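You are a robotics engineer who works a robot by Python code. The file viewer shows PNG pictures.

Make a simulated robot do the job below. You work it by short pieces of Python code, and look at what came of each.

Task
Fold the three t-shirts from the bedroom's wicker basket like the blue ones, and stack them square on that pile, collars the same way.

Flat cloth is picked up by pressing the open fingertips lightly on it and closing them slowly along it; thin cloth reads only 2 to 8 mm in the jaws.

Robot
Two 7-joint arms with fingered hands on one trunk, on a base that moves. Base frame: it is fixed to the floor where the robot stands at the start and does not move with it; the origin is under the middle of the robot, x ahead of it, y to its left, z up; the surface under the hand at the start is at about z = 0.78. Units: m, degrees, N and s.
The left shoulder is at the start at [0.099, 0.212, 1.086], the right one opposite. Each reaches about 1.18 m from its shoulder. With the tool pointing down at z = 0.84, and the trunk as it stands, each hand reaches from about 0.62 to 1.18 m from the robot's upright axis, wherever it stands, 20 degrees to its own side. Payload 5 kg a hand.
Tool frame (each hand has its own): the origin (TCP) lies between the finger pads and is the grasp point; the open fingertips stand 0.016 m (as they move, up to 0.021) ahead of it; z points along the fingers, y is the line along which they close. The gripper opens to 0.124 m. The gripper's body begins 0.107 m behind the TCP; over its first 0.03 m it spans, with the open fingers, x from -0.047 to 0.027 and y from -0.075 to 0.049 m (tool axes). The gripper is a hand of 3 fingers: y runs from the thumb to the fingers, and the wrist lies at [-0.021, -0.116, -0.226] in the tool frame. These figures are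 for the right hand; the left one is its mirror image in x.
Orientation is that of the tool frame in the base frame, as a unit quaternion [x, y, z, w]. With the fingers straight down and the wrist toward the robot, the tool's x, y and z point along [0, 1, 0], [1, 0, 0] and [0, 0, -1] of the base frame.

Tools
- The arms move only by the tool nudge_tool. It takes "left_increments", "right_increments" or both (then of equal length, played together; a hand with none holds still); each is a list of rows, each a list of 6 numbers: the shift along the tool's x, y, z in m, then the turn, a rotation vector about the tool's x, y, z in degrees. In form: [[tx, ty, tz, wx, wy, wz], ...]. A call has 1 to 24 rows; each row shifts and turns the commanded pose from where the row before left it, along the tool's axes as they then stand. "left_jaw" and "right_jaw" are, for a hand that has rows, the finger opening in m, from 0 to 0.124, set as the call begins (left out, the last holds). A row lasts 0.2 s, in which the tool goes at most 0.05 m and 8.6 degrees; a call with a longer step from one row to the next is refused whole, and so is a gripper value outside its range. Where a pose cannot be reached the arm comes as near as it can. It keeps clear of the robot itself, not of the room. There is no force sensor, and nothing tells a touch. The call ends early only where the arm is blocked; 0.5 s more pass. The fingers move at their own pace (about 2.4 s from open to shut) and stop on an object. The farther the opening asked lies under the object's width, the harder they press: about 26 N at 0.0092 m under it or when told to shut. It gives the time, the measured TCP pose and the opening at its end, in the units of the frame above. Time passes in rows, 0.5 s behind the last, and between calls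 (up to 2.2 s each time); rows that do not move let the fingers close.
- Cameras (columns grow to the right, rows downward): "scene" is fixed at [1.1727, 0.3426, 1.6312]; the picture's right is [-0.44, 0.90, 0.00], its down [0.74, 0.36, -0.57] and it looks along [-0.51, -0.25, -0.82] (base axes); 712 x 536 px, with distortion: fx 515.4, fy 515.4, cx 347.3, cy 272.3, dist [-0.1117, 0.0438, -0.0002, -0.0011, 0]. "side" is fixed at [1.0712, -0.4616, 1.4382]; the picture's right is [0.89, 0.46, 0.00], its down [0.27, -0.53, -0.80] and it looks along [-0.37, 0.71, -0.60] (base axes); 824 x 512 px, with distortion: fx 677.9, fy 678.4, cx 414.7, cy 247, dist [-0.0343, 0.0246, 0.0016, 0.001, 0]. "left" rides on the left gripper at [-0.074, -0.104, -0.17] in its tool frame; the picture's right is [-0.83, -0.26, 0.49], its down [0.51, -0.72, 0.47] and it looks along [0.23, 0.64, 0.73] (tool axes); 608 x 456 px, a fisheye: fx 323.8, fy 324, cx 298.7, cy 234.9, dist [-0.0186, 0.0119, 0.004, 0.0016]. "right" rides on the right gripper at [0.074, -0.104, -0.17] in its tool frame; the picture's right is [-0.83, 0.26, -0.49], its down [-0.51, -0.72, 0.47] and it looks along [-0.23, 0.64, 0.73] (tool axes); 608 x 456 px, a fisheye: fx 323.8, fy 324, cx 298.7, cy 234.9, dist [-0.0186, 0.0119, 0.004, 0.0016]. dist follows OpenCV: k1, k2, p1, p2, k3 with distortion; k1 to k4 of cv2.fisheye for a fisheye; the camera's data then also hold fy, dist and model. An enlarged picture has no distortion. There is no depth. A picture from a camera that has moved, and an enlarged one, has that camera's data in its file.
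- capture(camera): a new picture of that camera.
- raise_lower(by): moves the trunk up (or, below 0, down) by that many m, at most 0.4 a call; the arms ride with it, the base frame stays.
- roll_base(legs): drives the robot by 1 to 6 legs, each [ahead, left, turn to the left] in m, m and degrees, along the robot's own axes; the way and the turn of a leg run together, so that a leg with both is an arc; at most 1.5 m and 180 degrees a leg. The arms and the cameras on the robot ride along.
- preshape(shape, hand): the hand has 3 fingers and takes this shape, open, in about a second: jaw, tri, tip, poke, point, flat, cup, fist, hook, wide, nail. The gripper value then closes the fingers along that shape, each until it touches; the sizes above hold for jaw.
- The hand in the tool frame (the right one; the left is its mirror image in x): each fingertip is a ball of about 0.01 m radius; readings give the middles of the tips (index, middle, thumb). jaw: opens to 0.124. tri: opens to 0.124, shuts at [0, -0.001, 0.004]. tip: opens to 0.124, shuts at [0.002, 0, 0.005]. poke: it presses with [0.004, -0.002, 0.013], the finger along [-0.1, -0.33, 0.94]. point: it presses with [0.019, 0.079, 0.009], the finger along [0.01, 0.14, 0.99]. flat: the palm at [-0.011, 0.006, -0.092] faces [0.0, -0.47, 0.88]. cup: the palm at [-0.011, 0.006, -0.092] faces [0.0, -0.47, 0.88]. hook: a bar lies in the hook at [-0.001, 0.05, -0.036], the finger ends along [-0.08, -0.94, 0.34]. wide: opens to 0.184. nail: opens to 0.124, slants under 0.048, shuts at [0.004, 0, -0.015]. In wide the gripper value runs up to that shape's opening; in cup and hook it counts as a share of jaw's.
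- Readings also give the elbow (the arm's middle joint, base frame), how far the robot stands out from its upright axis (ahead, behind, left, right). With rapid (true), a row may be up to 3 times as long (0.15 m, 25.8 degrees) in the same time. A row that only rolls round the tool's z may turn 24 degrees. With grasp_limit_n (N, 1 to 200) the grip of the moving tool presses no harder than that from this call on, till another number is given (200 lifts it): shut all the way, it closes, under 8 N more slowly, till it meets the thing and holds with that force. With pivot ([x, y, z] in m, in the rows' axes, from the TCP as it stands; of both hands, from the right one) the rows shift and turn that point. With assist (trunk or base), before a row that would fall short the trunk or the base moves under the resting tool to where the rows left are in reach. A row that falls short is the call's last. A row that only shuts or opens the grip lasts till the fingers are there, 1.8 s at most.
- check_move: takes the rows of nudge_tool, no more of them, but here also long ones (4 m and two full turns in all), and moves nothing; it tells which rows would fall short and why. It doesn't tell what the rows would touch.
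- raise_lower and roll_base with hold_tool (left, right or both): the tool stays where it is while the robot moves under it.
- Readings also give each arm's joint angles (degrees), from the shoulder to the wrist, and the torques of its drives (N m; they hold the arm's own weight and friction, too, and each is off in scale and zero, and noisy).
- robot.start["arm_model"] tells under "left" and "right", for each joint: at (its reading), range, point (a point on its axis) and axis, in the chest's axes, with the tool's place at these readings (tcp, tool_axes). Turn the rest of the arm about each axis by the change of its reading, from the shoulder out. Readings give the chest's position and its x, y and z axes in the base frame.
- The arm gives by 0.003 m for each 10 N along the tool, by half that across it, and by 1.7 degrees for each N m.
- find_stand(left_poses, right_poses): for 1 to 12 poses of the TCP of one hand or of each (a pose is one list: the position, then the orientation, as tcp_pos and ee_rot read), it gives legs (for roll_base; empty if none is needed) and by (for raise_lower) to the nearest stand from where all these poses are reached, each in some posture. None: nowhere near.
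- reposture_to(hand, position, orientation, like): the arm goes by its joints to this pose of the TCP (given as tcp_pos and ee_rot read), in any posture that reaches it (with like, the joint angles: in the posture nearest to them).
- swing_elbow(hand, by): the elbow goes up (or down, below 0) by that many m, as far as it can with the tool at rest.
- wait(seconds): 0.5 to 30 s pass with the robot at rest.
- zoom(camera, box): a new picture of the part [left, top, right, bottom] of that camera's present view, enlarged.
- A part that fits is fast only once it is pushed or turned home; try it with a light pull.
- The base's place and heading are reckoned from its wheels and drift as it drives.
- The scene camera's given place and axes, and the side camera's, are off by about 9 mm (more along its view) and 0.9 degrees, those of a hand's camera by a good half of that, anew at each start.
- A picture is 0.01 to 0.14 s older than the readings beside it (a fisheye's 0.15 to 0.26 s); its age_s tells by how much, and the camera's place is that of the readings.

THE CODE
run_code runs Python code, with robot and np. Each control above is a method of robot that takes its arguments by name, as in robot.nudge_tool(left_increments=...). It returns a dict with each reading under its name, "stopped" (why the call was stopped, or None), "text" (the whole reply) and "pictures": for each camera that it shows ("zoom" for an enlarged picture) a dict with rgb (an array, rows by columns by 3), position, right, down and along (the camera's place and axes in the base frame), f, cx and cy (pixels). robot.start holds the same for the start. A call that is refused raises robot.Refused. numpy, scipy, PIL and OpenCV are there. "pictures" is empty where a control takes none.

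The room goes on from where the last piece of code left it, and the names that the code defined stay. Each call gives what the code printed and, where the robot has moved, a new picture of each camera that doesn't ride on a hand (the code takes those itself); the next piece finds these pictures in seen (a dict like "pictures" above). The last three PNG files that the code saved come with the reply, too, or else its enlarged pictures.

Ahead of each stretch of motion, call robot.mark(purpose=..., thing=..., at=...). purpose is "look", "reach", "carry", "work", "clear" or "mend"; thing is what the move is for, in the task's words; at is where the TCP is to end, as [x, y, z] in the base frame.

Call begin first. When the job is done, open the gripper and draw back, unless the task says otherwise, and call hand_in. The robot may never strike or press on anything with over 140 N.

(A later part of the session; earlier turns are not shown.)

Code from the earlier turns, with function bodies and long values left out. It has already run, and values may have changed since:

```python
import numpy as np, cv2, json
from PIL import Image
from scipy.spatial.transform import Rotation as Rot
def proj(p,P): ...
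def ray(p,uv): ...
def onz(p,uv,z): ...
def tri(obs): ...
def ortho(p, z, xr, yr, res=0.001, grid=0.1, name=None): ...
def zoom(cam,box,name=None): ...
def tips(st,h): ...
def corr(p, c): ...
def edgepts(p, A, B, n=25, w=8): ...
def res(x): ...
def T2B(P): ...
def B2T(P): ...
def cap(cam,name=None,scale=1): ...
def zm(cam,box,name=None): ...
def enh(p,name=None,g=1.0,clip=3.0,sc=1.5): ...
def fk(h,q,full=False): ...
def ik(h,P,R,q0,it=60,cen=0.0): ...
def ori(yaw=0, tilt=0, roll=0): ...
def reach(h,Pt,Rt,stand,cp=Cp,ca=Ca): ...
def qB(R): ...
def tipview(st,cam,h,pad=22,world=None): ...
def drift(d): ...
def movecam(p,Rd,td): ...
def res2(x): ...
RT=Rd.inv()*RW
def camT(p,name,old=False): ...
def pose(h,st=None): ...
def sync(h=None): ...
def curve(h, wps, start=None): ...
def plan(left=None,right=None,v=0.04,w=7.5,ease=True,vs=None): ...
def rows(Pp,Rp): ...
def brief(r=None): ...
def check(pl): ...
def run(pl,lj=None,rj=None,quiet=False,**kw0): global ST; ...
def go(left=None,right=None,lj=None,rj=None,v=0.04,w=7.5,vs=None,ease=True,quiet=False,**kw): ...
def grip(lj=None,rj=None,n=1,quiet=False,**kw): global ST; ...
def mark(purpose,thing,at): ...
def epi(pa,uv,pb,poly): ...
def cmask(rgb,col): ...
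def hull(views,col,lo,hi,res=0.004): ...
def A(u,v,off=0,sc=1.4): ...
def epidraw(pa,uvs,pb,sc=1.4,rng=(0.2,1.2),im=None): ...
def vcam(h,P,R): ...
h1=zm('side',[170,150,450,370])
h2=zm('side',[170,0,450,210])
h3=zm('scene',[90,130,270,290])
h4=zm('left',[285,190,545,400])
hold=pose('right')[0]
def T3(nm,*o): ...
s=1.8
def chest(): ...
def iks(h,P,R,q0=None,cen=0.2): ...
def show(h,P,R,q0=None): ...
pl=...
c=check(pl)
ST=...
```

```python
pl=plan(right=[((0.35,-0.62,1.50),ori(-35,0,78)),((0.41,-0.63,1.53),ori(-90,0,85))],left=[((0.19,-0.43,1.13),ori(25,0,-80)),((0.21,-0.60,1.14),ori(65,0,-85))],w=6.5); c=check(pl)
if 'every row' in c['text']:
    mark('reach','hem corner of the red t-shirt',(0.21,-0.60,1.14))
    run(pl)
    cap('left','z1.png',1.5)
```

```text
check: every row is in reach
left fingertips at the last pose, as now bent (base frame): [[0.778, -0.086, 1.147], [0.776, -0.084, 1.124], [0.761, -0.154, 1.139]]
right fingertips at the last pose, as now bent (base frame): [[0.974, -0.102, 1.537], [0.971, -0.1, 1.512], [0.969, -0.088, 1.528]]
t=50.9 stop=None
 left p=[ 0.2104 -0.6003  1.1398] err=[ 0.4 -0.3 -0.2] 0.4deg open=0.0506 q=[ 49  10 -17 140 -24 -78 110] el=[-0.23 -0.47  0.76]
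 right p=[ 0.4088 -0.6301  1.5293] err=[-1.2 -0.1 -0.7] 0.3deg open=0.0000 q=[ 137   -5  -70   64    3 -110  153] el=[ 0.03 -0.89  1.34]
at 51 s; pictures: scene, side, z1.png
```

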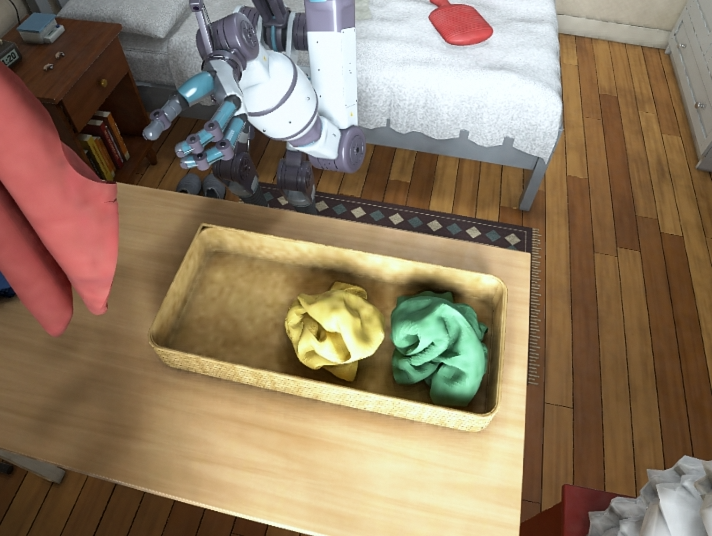

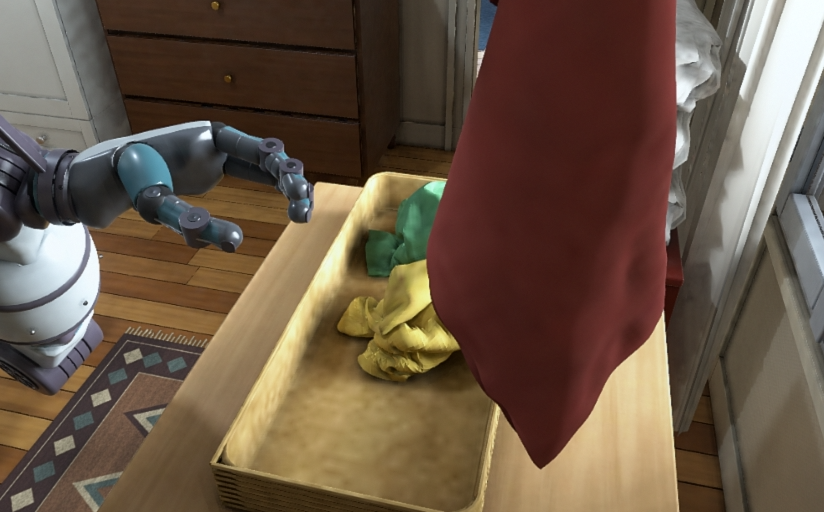

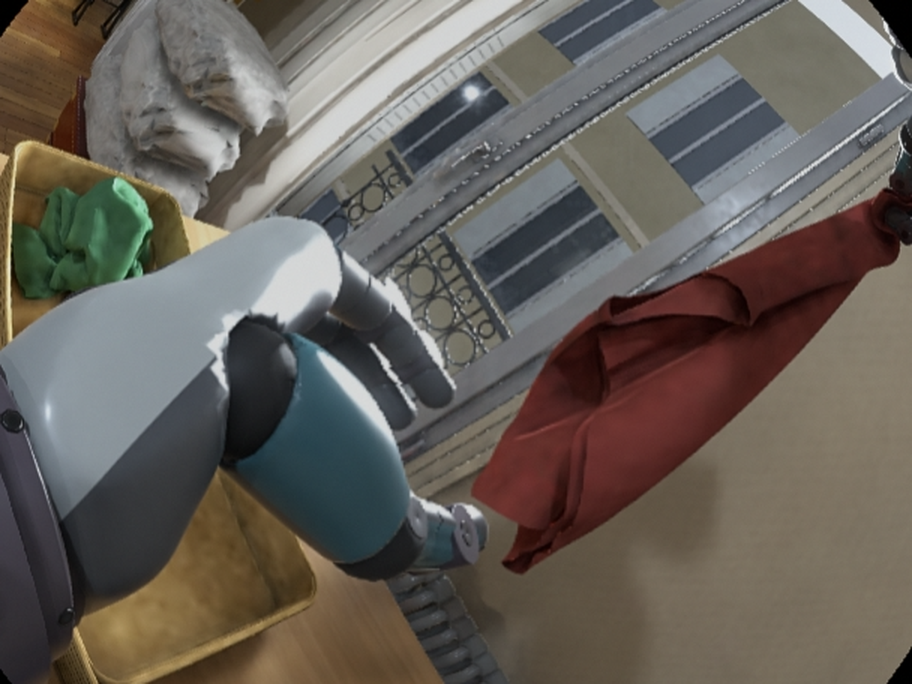

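```python
def upright(p,sc=1.8,clip=4,name=None):
    # re-render a pinhole view so that world-up is up; returns camera dict
    H,W=p['rgb'].shape[:2]; a=ray(p,(W/2,H/2))[0]; rt=np.cross(a,[0,0,1]); rt/=np.linalg.norm(rt); dn=np.cross(a,rt)
    cs=ray(p,[(0,0),(W,0),(0,H),(W,H)]); k=np.linalg.norm(np.diff(ray(p,[(W/2,H/2),(W/2+1,H/2)]),axis=0)); f=sc/k
    n=int(max(W,H)*sc); q=dict(position=p['position'],right=rt,down=dn,along=a,f=f,cx=n/2,cy=n/2)
    uu,vv=np.meshgrid(np.arange(n),np.arange(n)); d=ray(q,np.stack([uu.ravel(),vv.ravel()],1)); m=proj(p,p['position']+d).reshape(n,n,2).astype(np.float32)
    q['rgb']=cv2.remap(enh(p,sc=1,clip=clip),m[...,0],m[...,1],cv2.INTER_CUBIC)
    if name: Image.fromarray(q['rgb']).save(name)
    return q
k1=upright(zm('left',[300,170,520,390]),2.0,name='z1.png')
k2=upright(zm('left',[345,205,455,315]),1.8,name='z2.png')
k3=zm('scene',[0,130,160,350]); enh(k3,'z3.png',sc=1.5);
```

```text
at 58 s; pictures: z1.png, z2.png, z3.png
```

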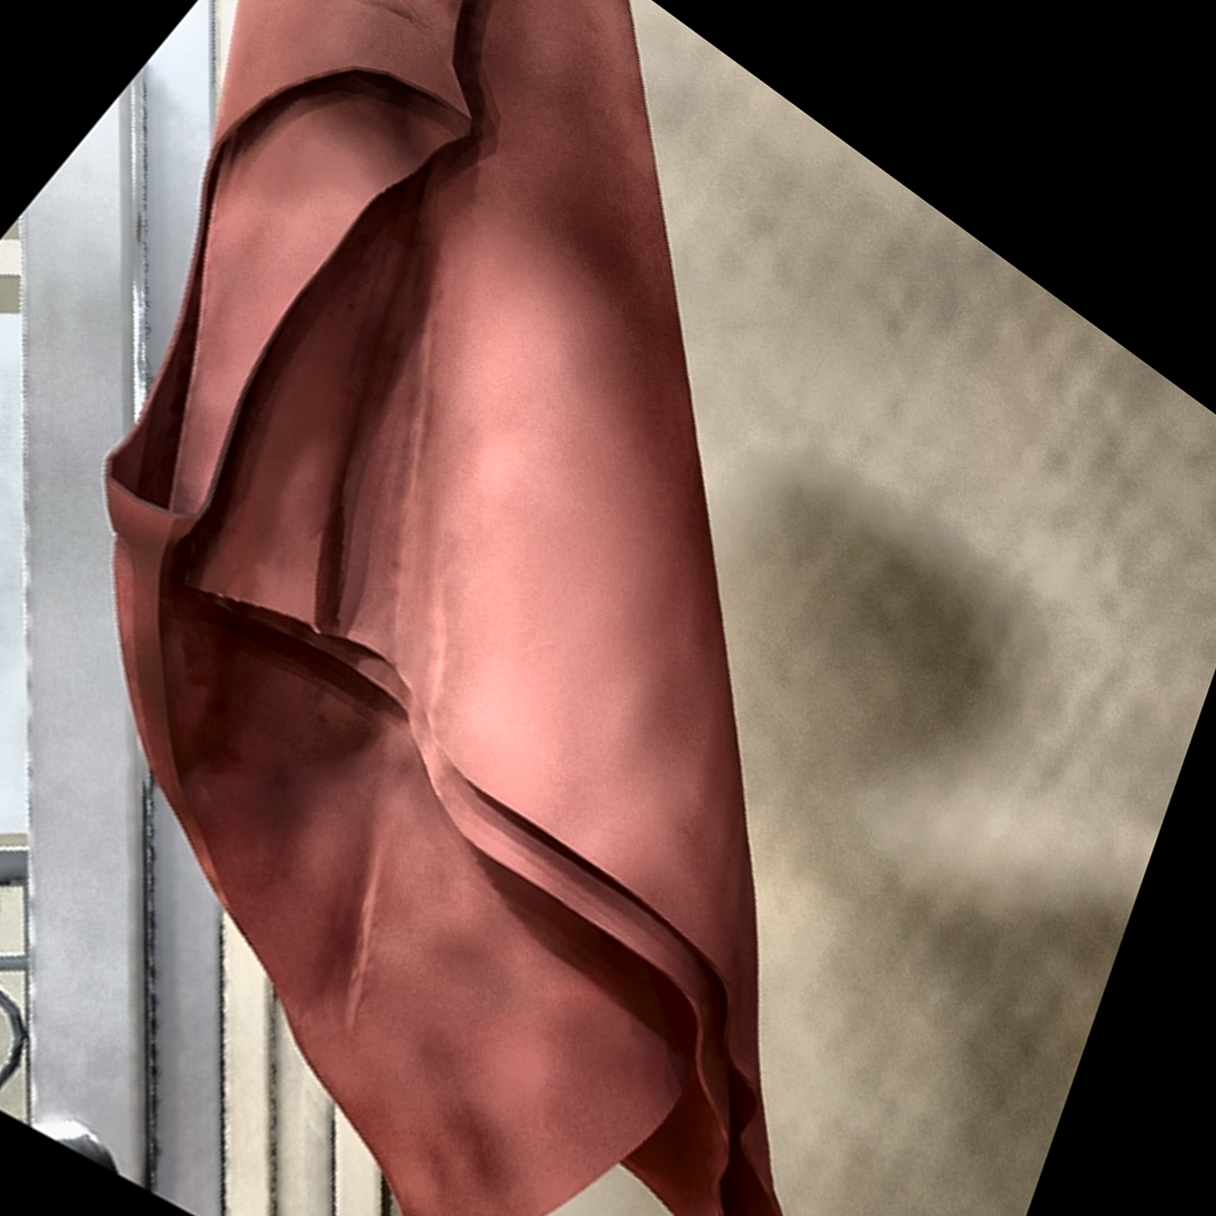

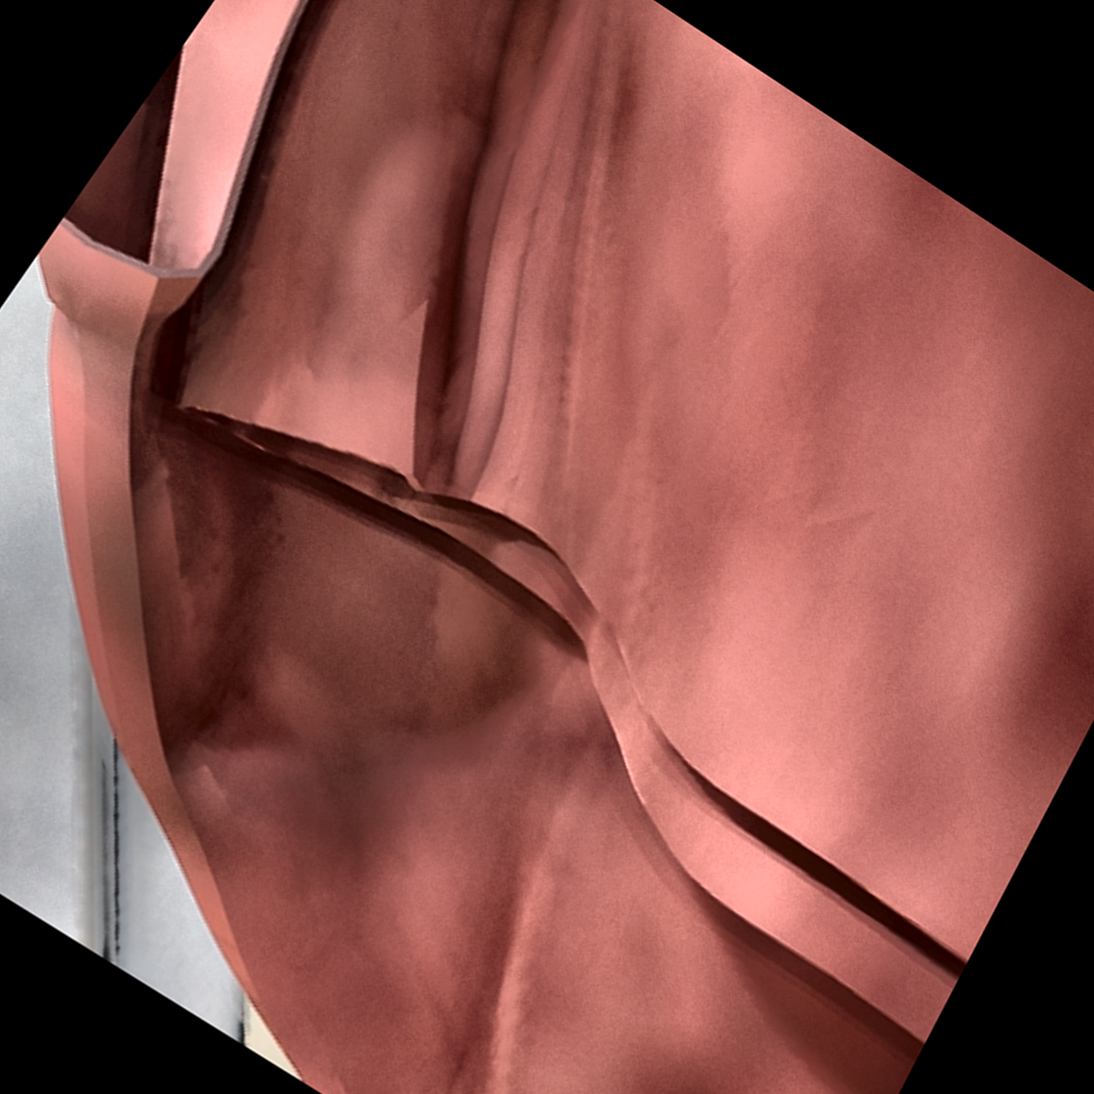

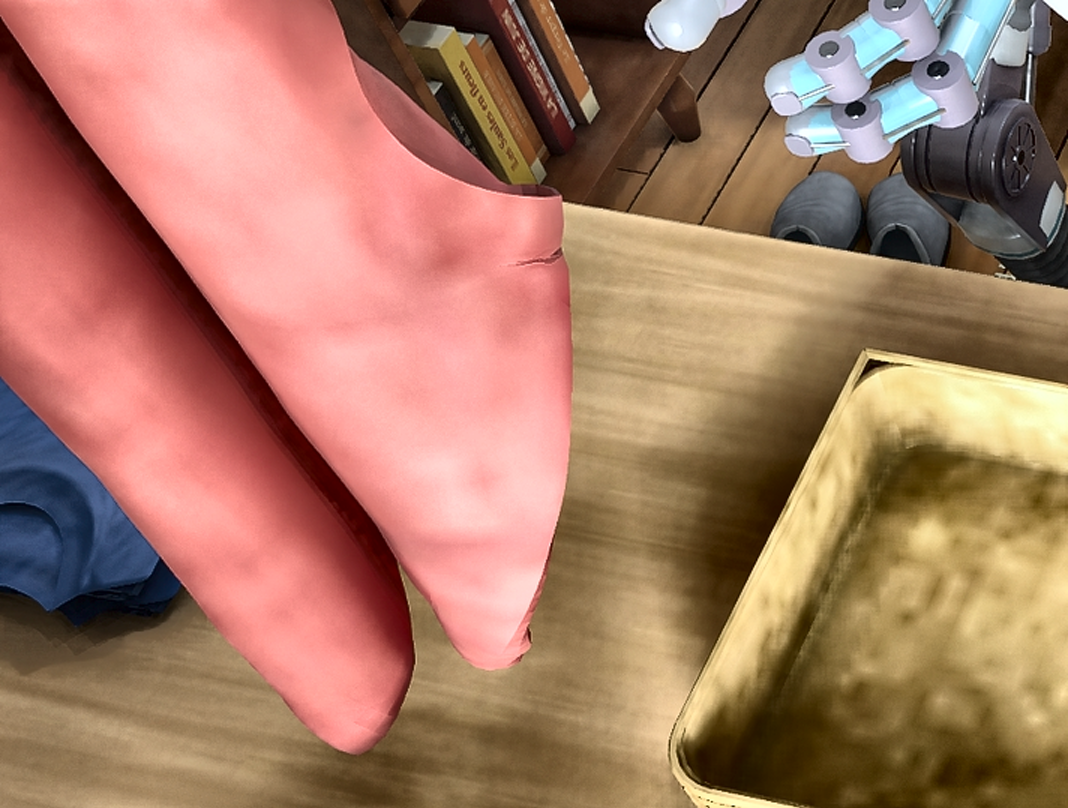

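```python
hold=pose('right')[0]
k4=zm('side',[420,300,680,480]); k5=zm('left',[300,310,390,400]); 
Image.fromarray(np.hstack([enh(k4,sc=1.2)[:600],enh(k5,sc=1)[:600]])).save('z1.png')
T3('neck2',(k1,(180,517)),(k3,(545/1.5,187/1.5)))
T3('neck2b',(k1,(108,460)),(k3,(562/1.5,198/1.5)))
T3('seam',(k1,(115,530)),(k3,(565/1.5,255/1.5)))
for ang in (-100,-110,-120):
    Rr=Rot.from_euler('z',ang,degrees=True); tt=hold-Rr.apply([0.2495,-0.6012,1.4697])
    hv=movecam(h1,Rr,tt); hv2=movecam(h2,Rr,tt); print(ang)
    T3(' neck2',(k1,(180,517)),(hv,(305/1.8,215/1.8)))
    T3(' neck1',(k1,(470,122)),(hv2,(370/1.1,240/1.1)))
    T3(' A',(k1,(185,585)),(hv,(375/1.8,212/1.8)))
    T3(' notch',(k1,(315,627)),(hv,(542/1.8,222/1.8)))
    T3(' hem top',(k1,(385,657)),(hv,(610/1.8,200/1.8)))
    T3(' hem low',(k1,(465,780)),(hv,(690/1.8,560/1.8)))
```

```text
neck2 [ 0.371 -0.567  1.236] [0.0033, 0.0033] d=0.303
neck2b [ 0.385 -0.55   1.248] [0.0034, 0.0034] d=0.293
seam [ 0.394 -0.55   1.234] [0.0028, 0.0028] d=0.307
-100
 neck2 [ 0.375 -0.568  1.238] [0.0016, 0.0016] d=0.299
 neck1 [ 0.376 -0.63   1.324] [0.0014, 0.0014] d=0.208
 A [ 0.401 -0.567  1.222] [0.0007, 0.0007] d=0.314
 notch [ 0.414 -0.594  1.212] [0.0005, 0.0005] d=0.319
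 hem top [ 0.43  -0.607  1.206] [0.0046, 0.0046] d=0.325
 hem low [ 0.354 -0.63   1.183] [0.0003, 0.0003] d=0.351
-110
 neck2 [ 0.387 -0.564  1.238] [0.0031, 0.0031] d=0.299
 neck1 [ 0.376 -0.628  1.324] [0.0041, 0.0041] d=0.208
 A [ 0.412 -0.566  1.222] [0.0014, 0.0014] d=0.314
 notch [ 0.422 -0.595  1.212] [0.0004, 0.0004] d=0.320
 hem top [ 0.44  -0.608  1.203] [0.0024, 0.0024] d=0.328
 hem low [ 0.352 -0.626  1.184] [0.0044, 0.0044] d=0.350
-120
 neck2 [ 0.402 -0.562  1.238] [0.0034, 0.0034] d=0.300
 neck1 [ 0.381 -0.625  1.324] [0.0068, 0.0068] d=0.207
 A [ 0.421 -0.566  1.223] [0.0029, 0.0029] d=0.314
 notch [ 0.427 -0.596  1.212] [0.002, 0.002] d=0.320
 hem top [ 0.445 -0.611  1.203] [0.0007, 0.0007] d=0.329
 hem low [ 0.359 -0.621  1.182] [0.0091, 0.0091] d=0.351
at 61 s; pictures: z1.png
```

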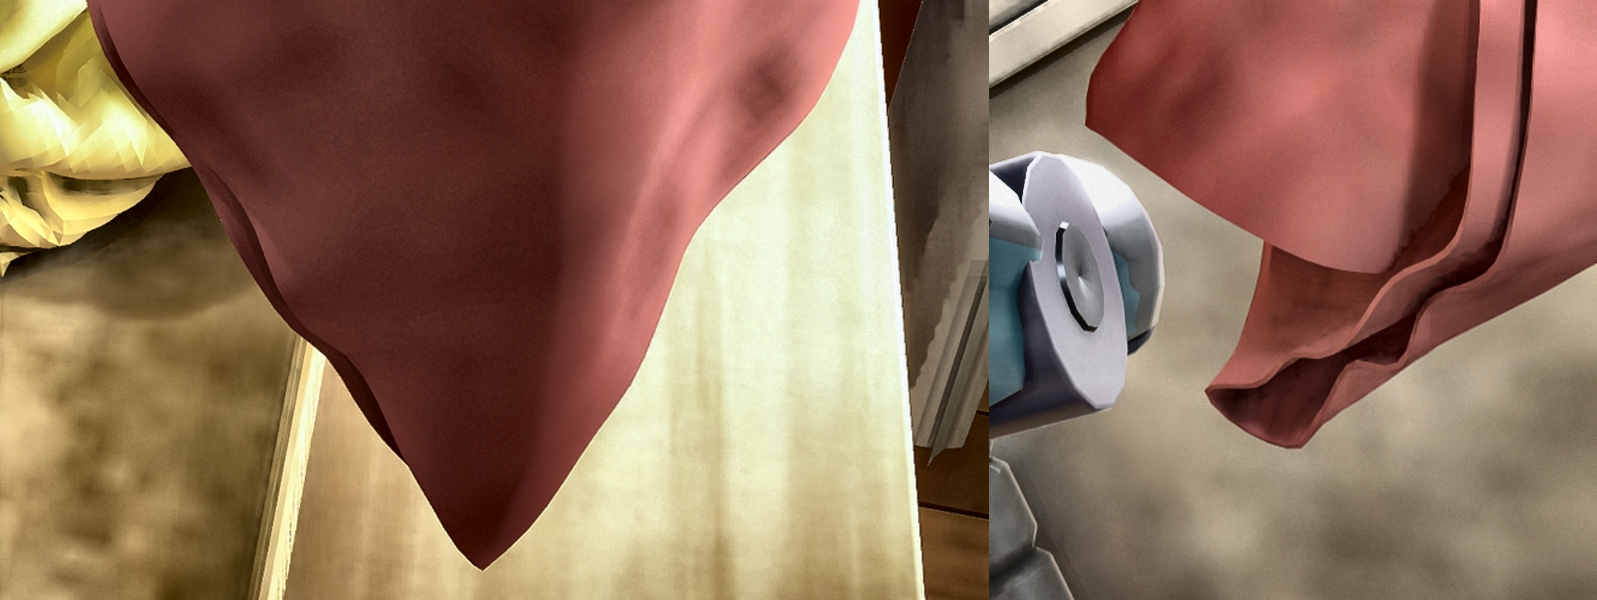

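```python
Rr=Rot.from_euler('z',-100,degrees=True); tt=hold-Rr.apply([0.2495,-0.6012,1.4697])
hv,hv2,hv3,hv4=[movecam(p,Rr,tt) for p in (h1,h2,h3,h4)]
sN=cap('side'); lN=cap('left'); cN=cap('scene')
def slices(views,col,lo,hi,zs,name,pts=(),res=0.002):
    ims=[]
    for z in zs:
        ax,K=hull(views,col,(lo[0],lo[1],z),(hi[0],hi[1],z+res/2),res); im=np.repeat((K[::-1,::-1,0]*160+40).astype(np.uint8)[...,None],3,2); im=cv2.resize(im,None,fx=4,fy=4,interpolation=cv2.INTER_NEAREST); r_=res/4
        for x in np.arange(np.ceil(lo[0]/.05)*.05,hi[0],.05): rr=int((hi[0]-x)/r_); cv2.line(im,(0,rr),(im.shape[1],rr),(0,120,120),1); cv2.putText(im,'%.2f'%x,(0,rr-2),0,.4,(0,255,255))
        for y in np.arange(np.ceil(lo[1]/.05)*.05,hi[1],.05): cc=int((hi[1]-y)/r_); cv2.line(im,(cc,0),(cc,im.shape[0]),(0,120,120),1); cv2.putText(im,'%.2f'%y,(cc+2,25),0,.4,(0,255,255))
        for p in pts: cv2.circle(im,(int((hi[1]-p[1])/r_),int((hi[0]-p[0])/r_)),4,(255,0,0),-1)
        cv2.putText(im,'z=%.3f'%z,(5,im.shape[0]-5),0,.5,(255,255,0)); ims.append(im)
    Image.fromarray(np.hstack(ims)).save(name)
hemcurve=np.array([(1200,778),(1120,748),(1000,720),(870,690),(760,630),(700,570),(672,470),(665,300),(640,220),(600,200)])/1.8
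pts=[]
for uv in [(410,700),(440,745),(465,780),(560,840),(660,915),(715,975),(728,1050)]:
    X,e=epi(k1,uv,hv,hemcurve); print(uv,X.round(3)); pts.append(X)
slices([sN,lN,cN,hv,hv2,hv3,hv4],'red',(0.28,-0.78),(0.54,-0.50),(1.15,1.2,1.25),'z1.png',pts+[(0.401,-0.567),(0.414,-0.594),(0.43,-0.607)])
```

```text
(410, 700) [ 0.403 -0.618  1.195]
(440, 745) [ 0.371 -0.625  1.188]
(465, 780) [ 0.359 -0.63   1.183]
(560, 840) [ 0.344 -0.649  1.172]
(660, 915) [ 0.35  -0.67   1.155]
(715, 975) [ 0.362 -0.684  1.139]
(728, 1050) [ 0.384 -0.69   1.116]
at 63 s; pictures: z1.png
```

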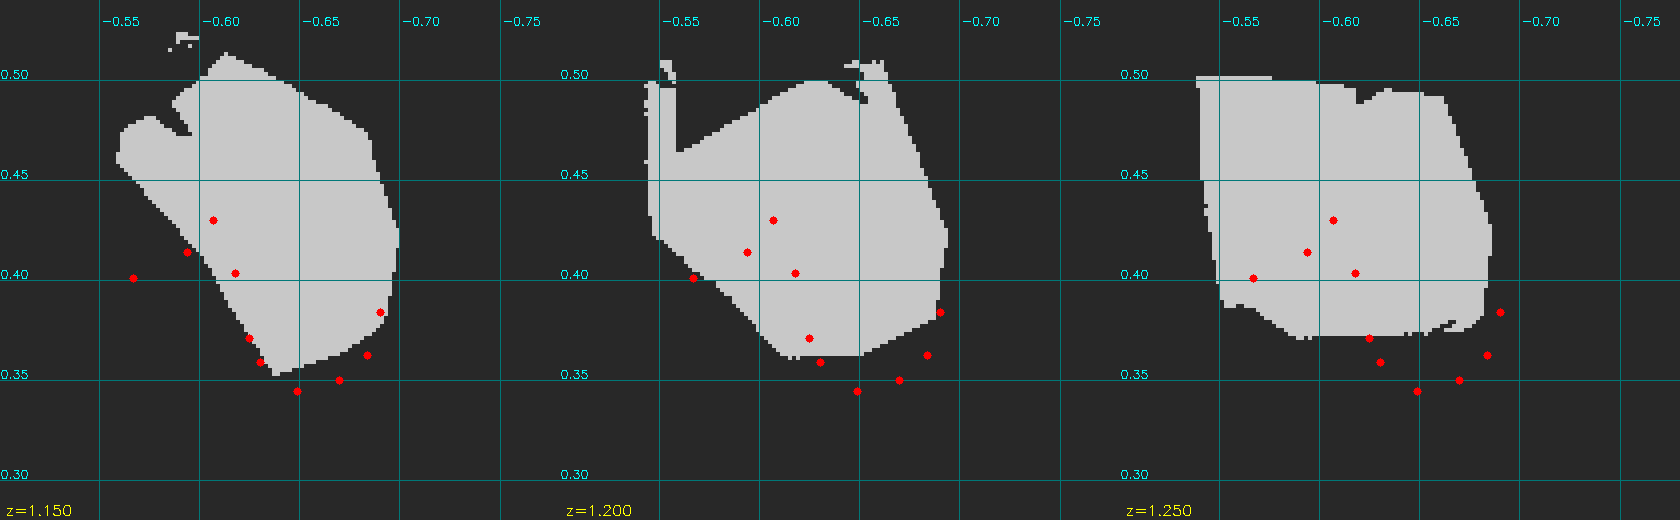

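```python
Rg=ori(80,0,-88); G=np.array([0.383,-0.654,1.203]); zt_=Rg.apply([0,0,1])
pl=plan(left=[(G-0.075*zt_,Rg),(G,Rg)],vs=[0.03,0.022]); c=check(pl)
if 'every row' in c['text']:
    mark('reach','hem of the red t-shirt',G)
    run(pl,lj=0.085)
    upright(zm('left',[230,200,450,420]),1.5,name='z1.png')
```

```text
check: every row is in reach
left fingertips at the last pose, as now bent (base frame): [[0.95, -0.095, 1.21], [0.949, -0.094, 1.187], [0.952, -0.165, 1.202]]
t=68.1 stop=None
 left p=[ 0.3829 -0.6535  1.2029] err=[-0.1  0.5 -0.1] 0.2deg open=0.0831 q=[ 77  13 -37 109 -36 -89 136] el=[-0.05 -0.45  0.9 ]
 right p=[ 0.4092 -0.6308  1.5281] err=[-0.8 -0.8 -1.9] 0.4deg open=0.0000 q=[ 136   -5  -70   64    3 -110  153] el=[ 0.03 -0.89  1.34]
at 68 s; pictures: scene, side, z1.png
```

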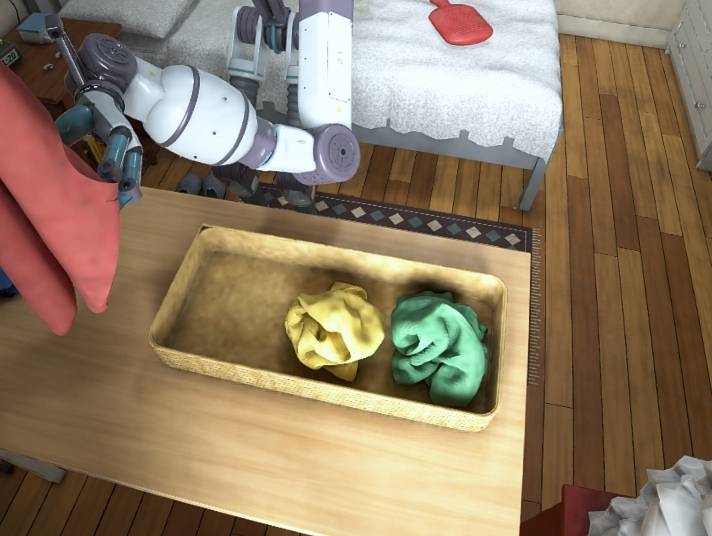

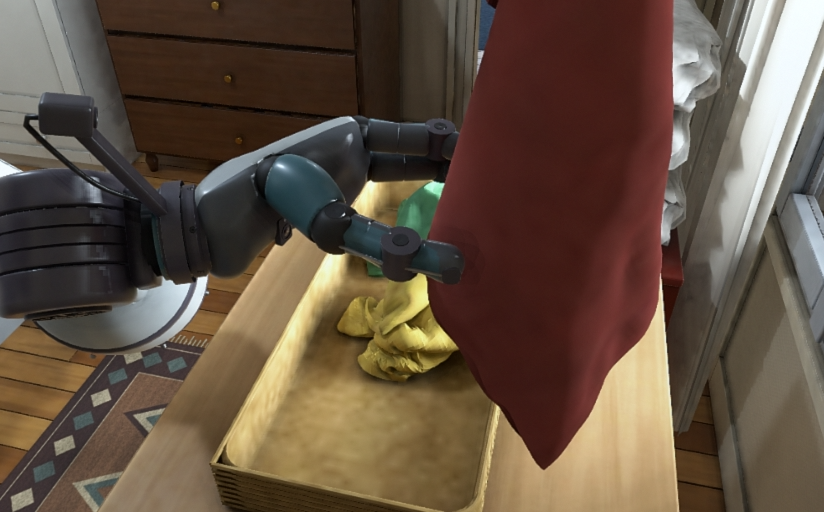

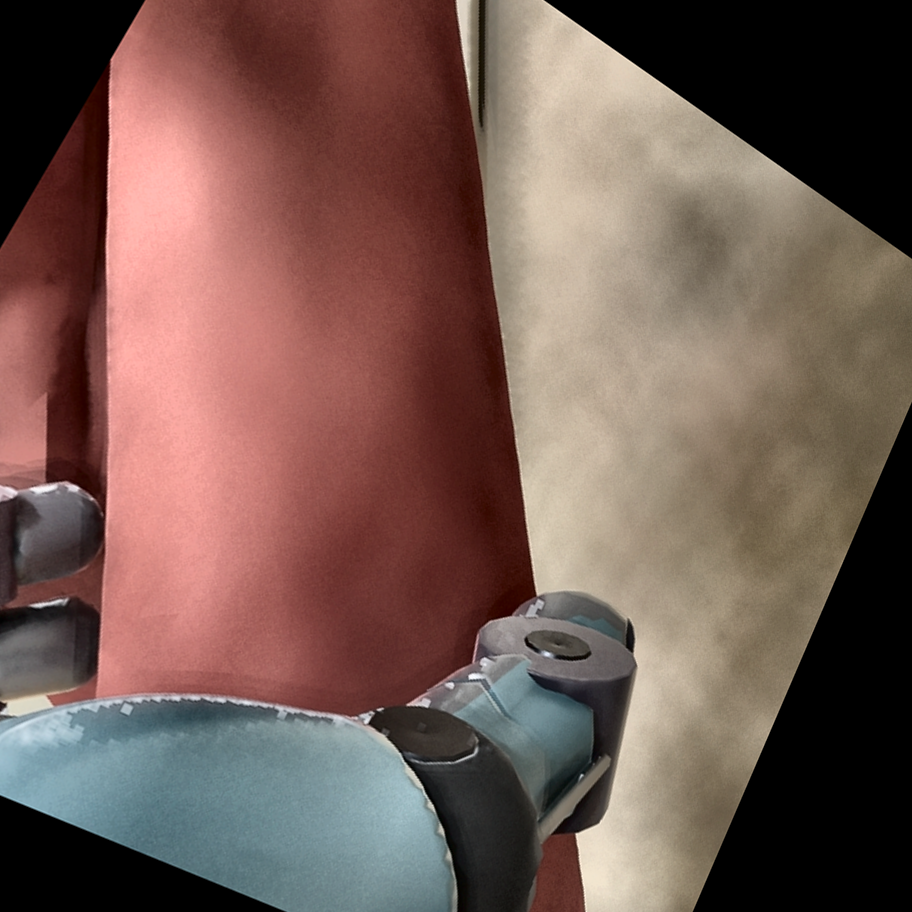

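```python
pl=plan(left=[((0.33,-0.62,1.22),ori(65,0,-75)),((0.26,-0.57,1.32),ori(45,0,-55))],right=[((0.43,-0.70,1.46),ori(-50,0,80)),((0.42,-0.76,1.30),ori(-5,0,75))],v=0.035,w=6.5); c=check(pl)
if 'every row' in c['text']:
    grip(lj=0.0,n=7); print(ST['left_fingertips'])
    mark('work','red t-shirt: shake it out',(0.26,-0.57,1.32))
    run(pl)
```

```text
check: every row is in reach
left fingertips at the last pose, as now bent (base frame): [[0.842, -0.037, 1.323], [0.83, -0.029, 1.303], [0.782, -0.123, 1.317]]
right fingertips at the last pose, as now bent (base frame): [[1.011, -0.217, 1.306], [1.009, -0.223, 1.282], [0.996, -0.222, 1.297]]
t=74.0 stop=None
 left p=[ 0.3831 -0.6535  1.2028] err=[ 0.1  0.5 -0.2] 0.3deg open=0.0000 q=[ 77  13 -37 109 -36 -89 135] el=[-0.05 -0.45  0.9 ]
 right p=[ 0.409  -0.6301  1.5284] err=[-1.  -0.1 -1.6] 0.4deg open=0.0000 q=[ 136   -5  -70   64    3 -110  153] el=[ 0.03 -0.89  1.34]
[[-0.0078, 0.0062, 0.0055], [0.015, 0.006, 0.0058], [-0.0004, -0.0153, 0.005]]
t=77.8 stop=None
 left p=[ 0.2602 -0.5707  1.3189] err=[ 0.2 -0.7 -1.1] 0.1deg open=0.0000 q=[  93   29  -17  122   32 -109   97] el=[-0.02 -0.31  1.04]
 right p=[ 0.4205 -0.759   1.298 ] err=[ 0.5  1.  -2. ] 0.2deg open=0.0000 q=[112  38 -61  87  85 -36  78] el=[-0.03 -1.23  1.16]
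at 78 s; pictures: scene, side
```

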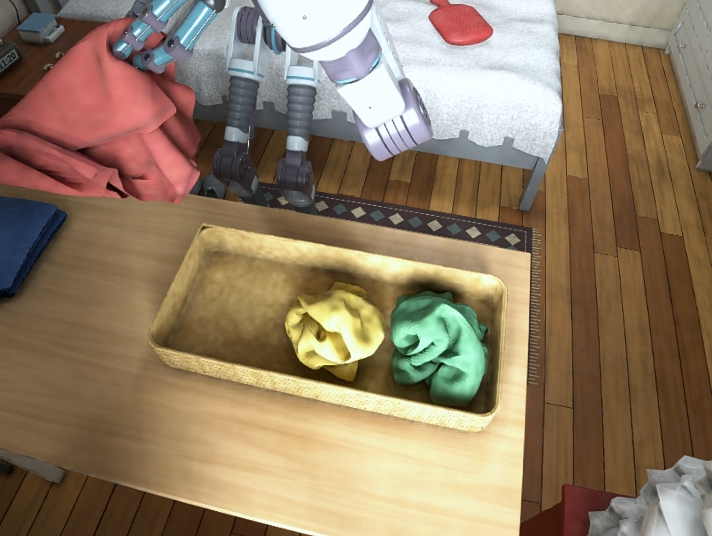

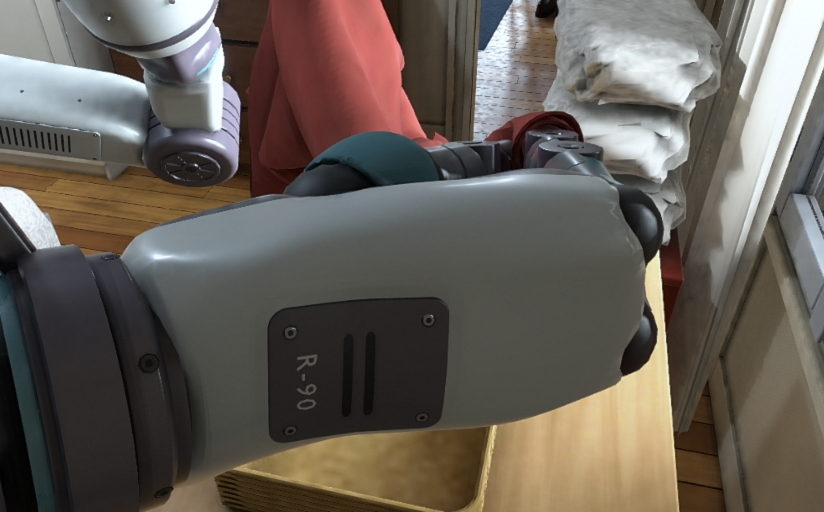

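```python
pl=plan(right=[((0.41,-0.765,1.27),ori(-5,0,65)),((0.32,-0.83,1.22),ori(0,0,70)),((0.19,-0.80,1.16),ori(0,0,80))],left=[(None,None),((0.26,-0.56,1.34),None),((0.26,-0.55,1.35),None)],vs=[0.008,0.035,0.035],w=4); c=check(pl)
if 'every row' in c['text']:
    mark('reach','right hem corner of the red t-shirt',(0.19,-0.80,1.16))
    run(pl,rj=0.05)
```

```text
check: every row is in reach
left fingertips at the last pose, as now bent (base frame): [[0.814, -0.059, 1.355], [0.799, -0.053, 1.333], [0.799, -0.07, 1.347]]
right fingertips at the last pose, as now bent (base frame): [[0.796, -0.309, 1.168], [0.794, -0.315, 1.142], [0.782, -0.316, 1.158]]
t=83.6 stop=None
 left p=[ 0.2595 -0.5487  1.3494] err=[-0.5  1.3 -0.6] 0.2deg open=0.0000 q=[ 100   38  -23  119   41 -104  103] el=[-0.05 -0.25  1.1 ]
 right p=[ 0.1903 -0.7999  1.1589] err=[ 0.3  0.1 -1.1] 0.3deg open=0.0512 q=[ 90  62 -57 124  69 -21  97] el=[-0.2  -1.37  1.09]
at 84 s; pictures: scene, side
```

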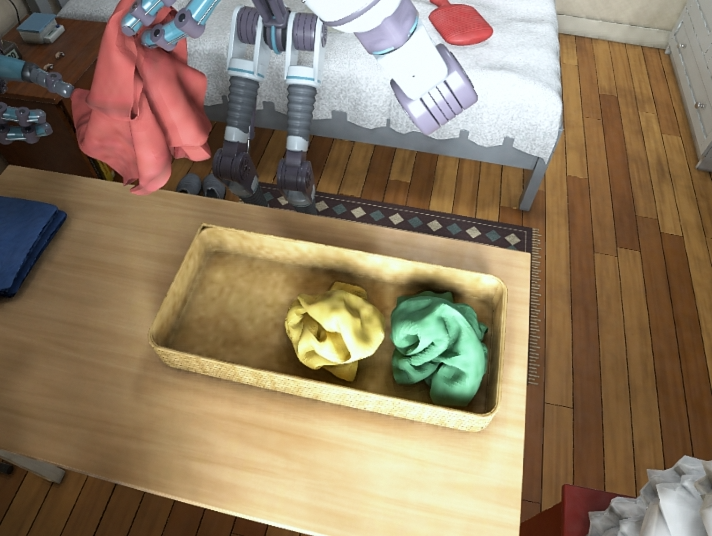

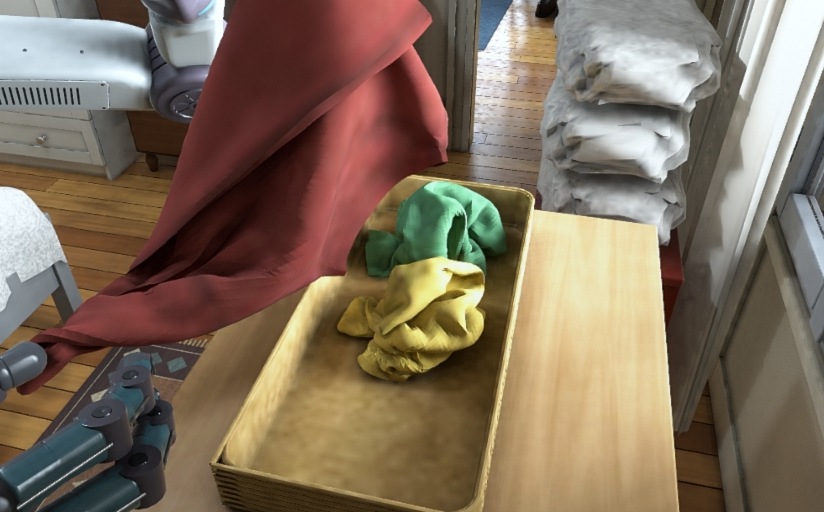

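```python
hold=pose('left')[0]
h1=zm('side',[170,0,520,360]); enh(h1,'z1.png',sc=1.8)
h2=zm('scene',[50,0,300,280]); enh(h2,'z2.png',sc=1.9)
h3=upright(zm('right',[60,90,340,370]),1.8,name='z3.png')
```

```text
at 86 s; pictures: z1.png, z2.png, z3.png
```

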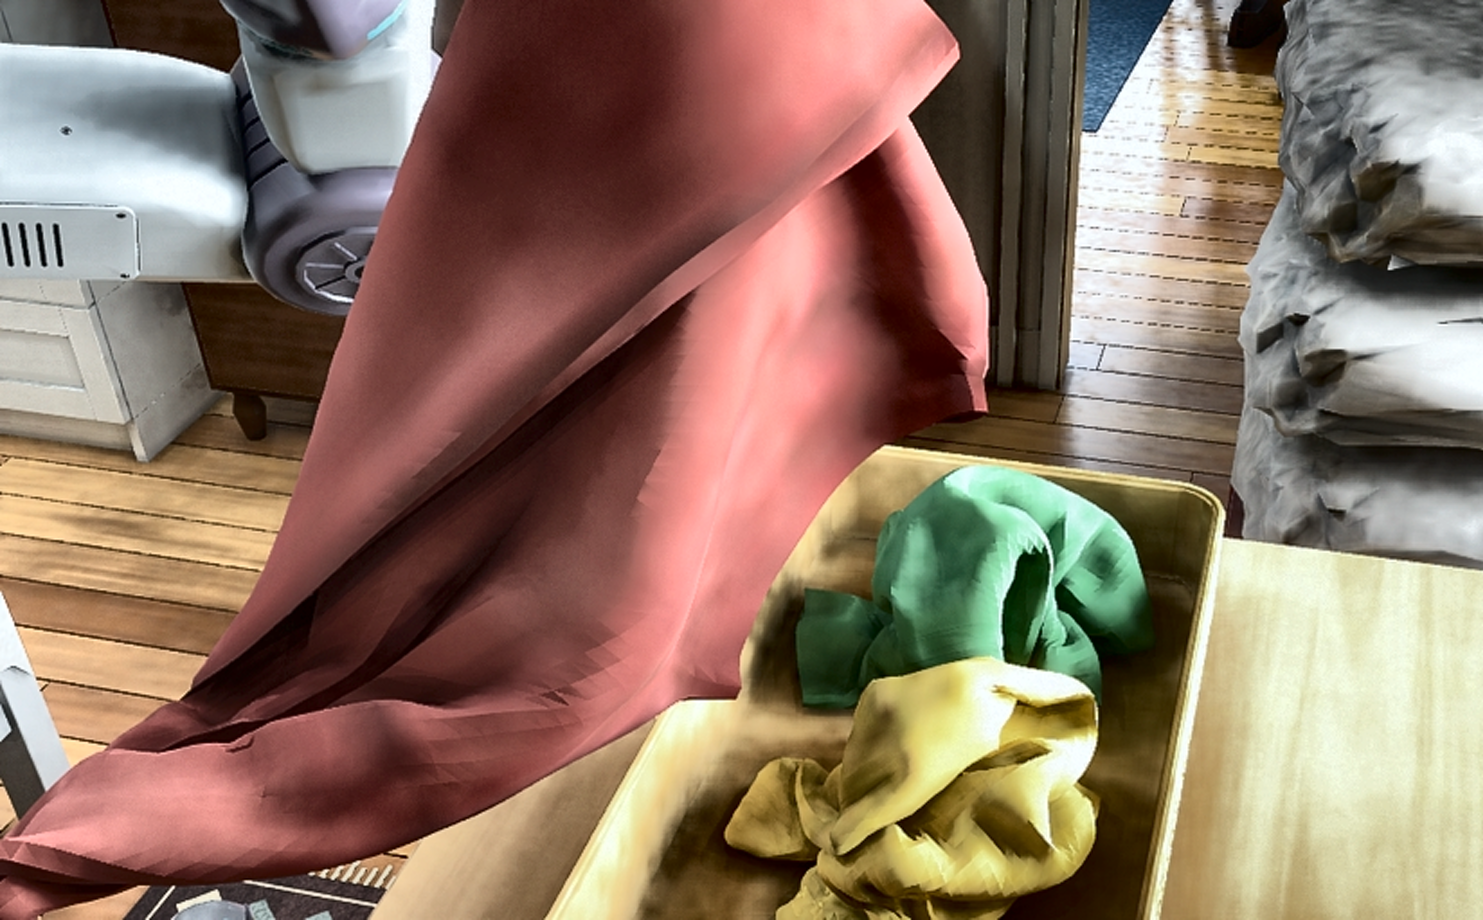

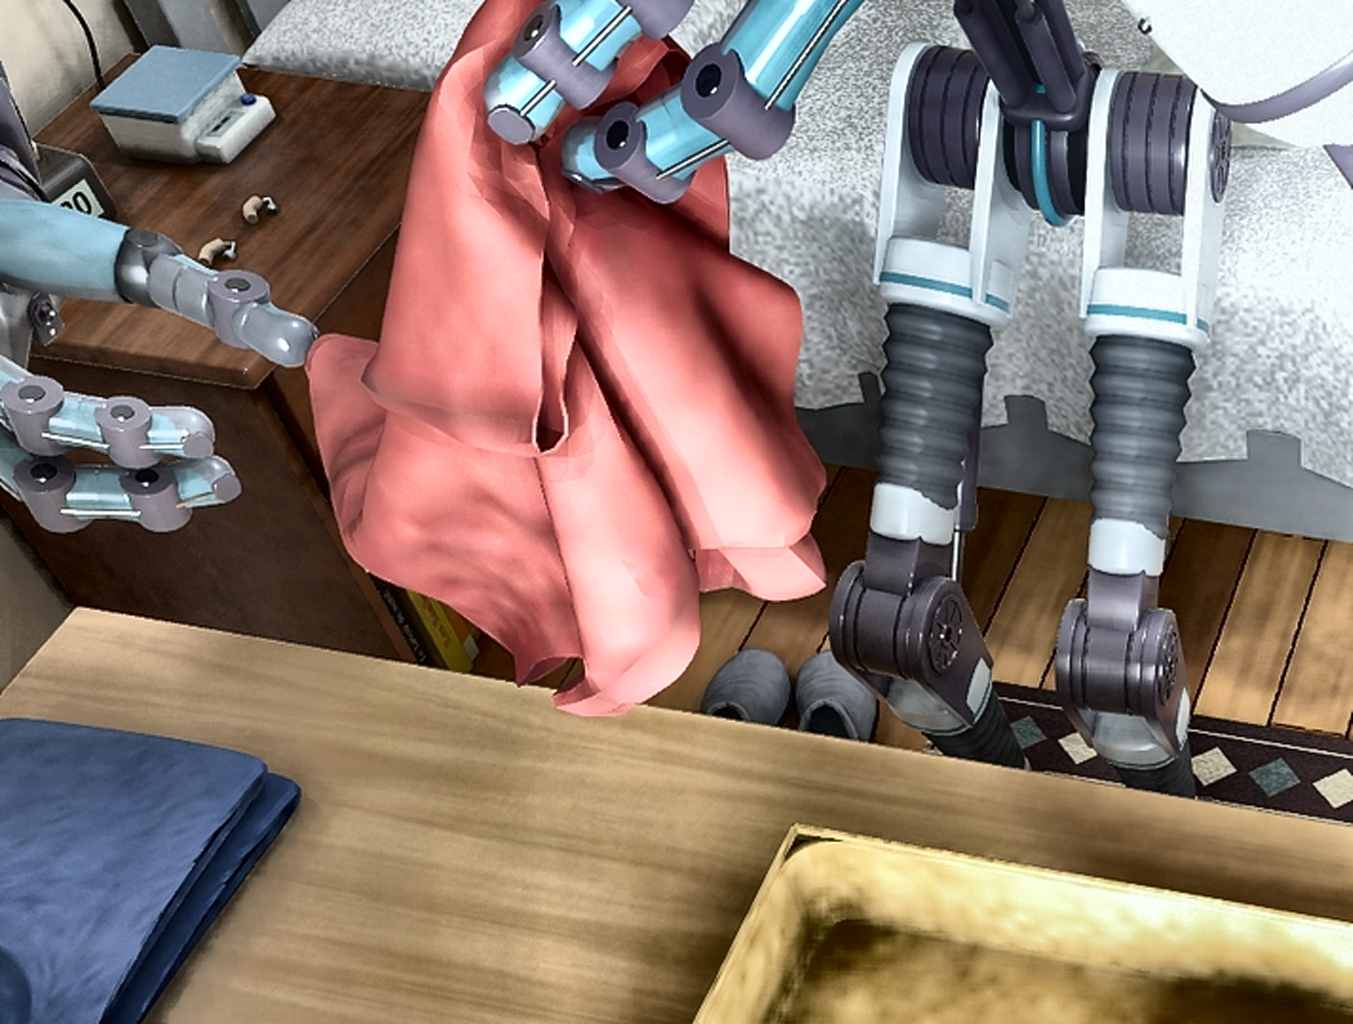

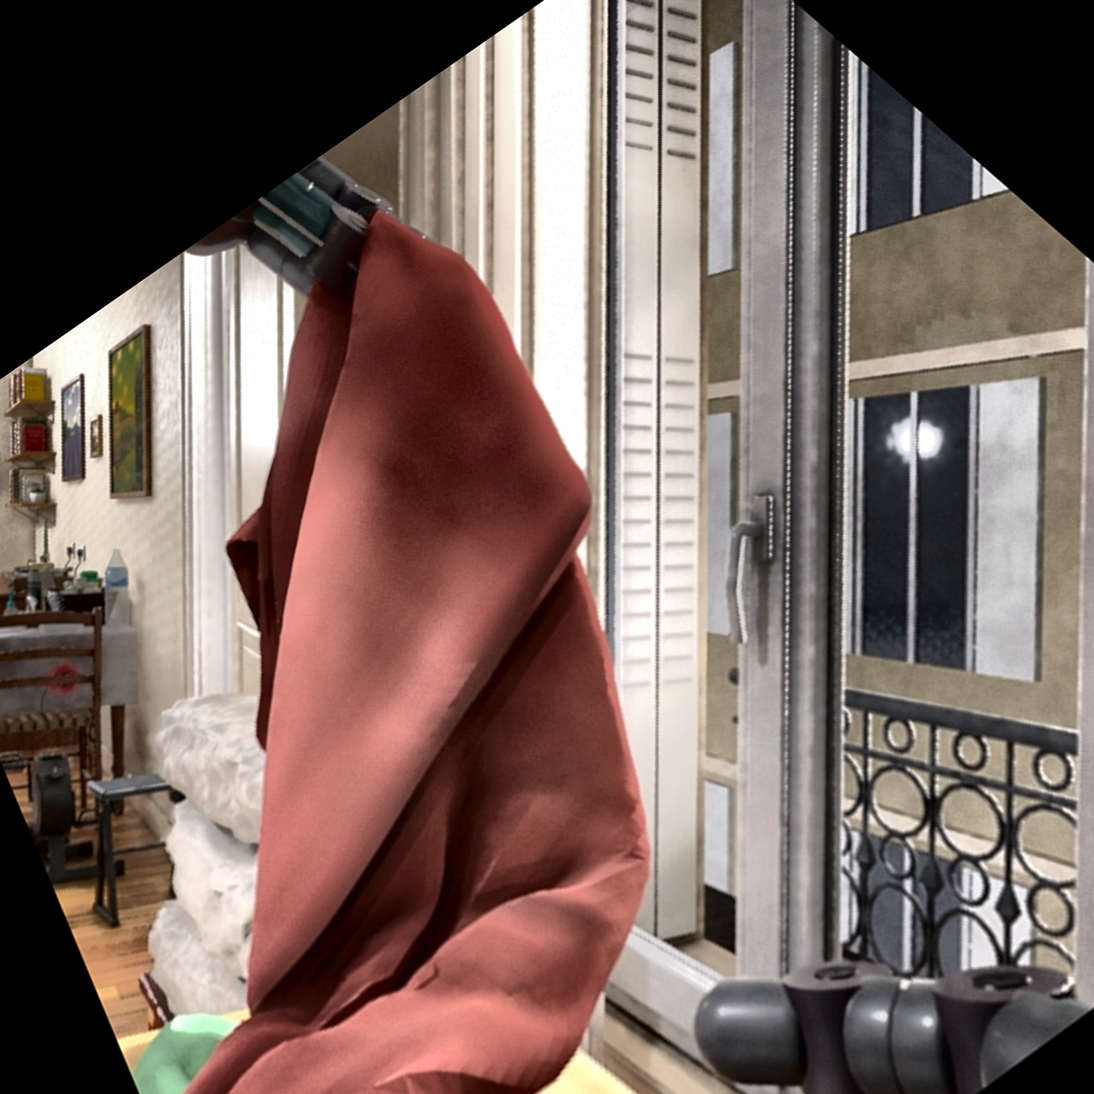

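```python
h4=upright(zm('right',[200,260,400,440]),1.6,name='z1.png')
h5=zm('side',[0,300,160,420]); enh(h5,'z2.png',sc=1.2)
h6=upright(zm('left',[220,250,430,456]),1.6,name='z3.png')
```

```text
at 86 s; pictures: z1.png, z2.png, z3.png
```

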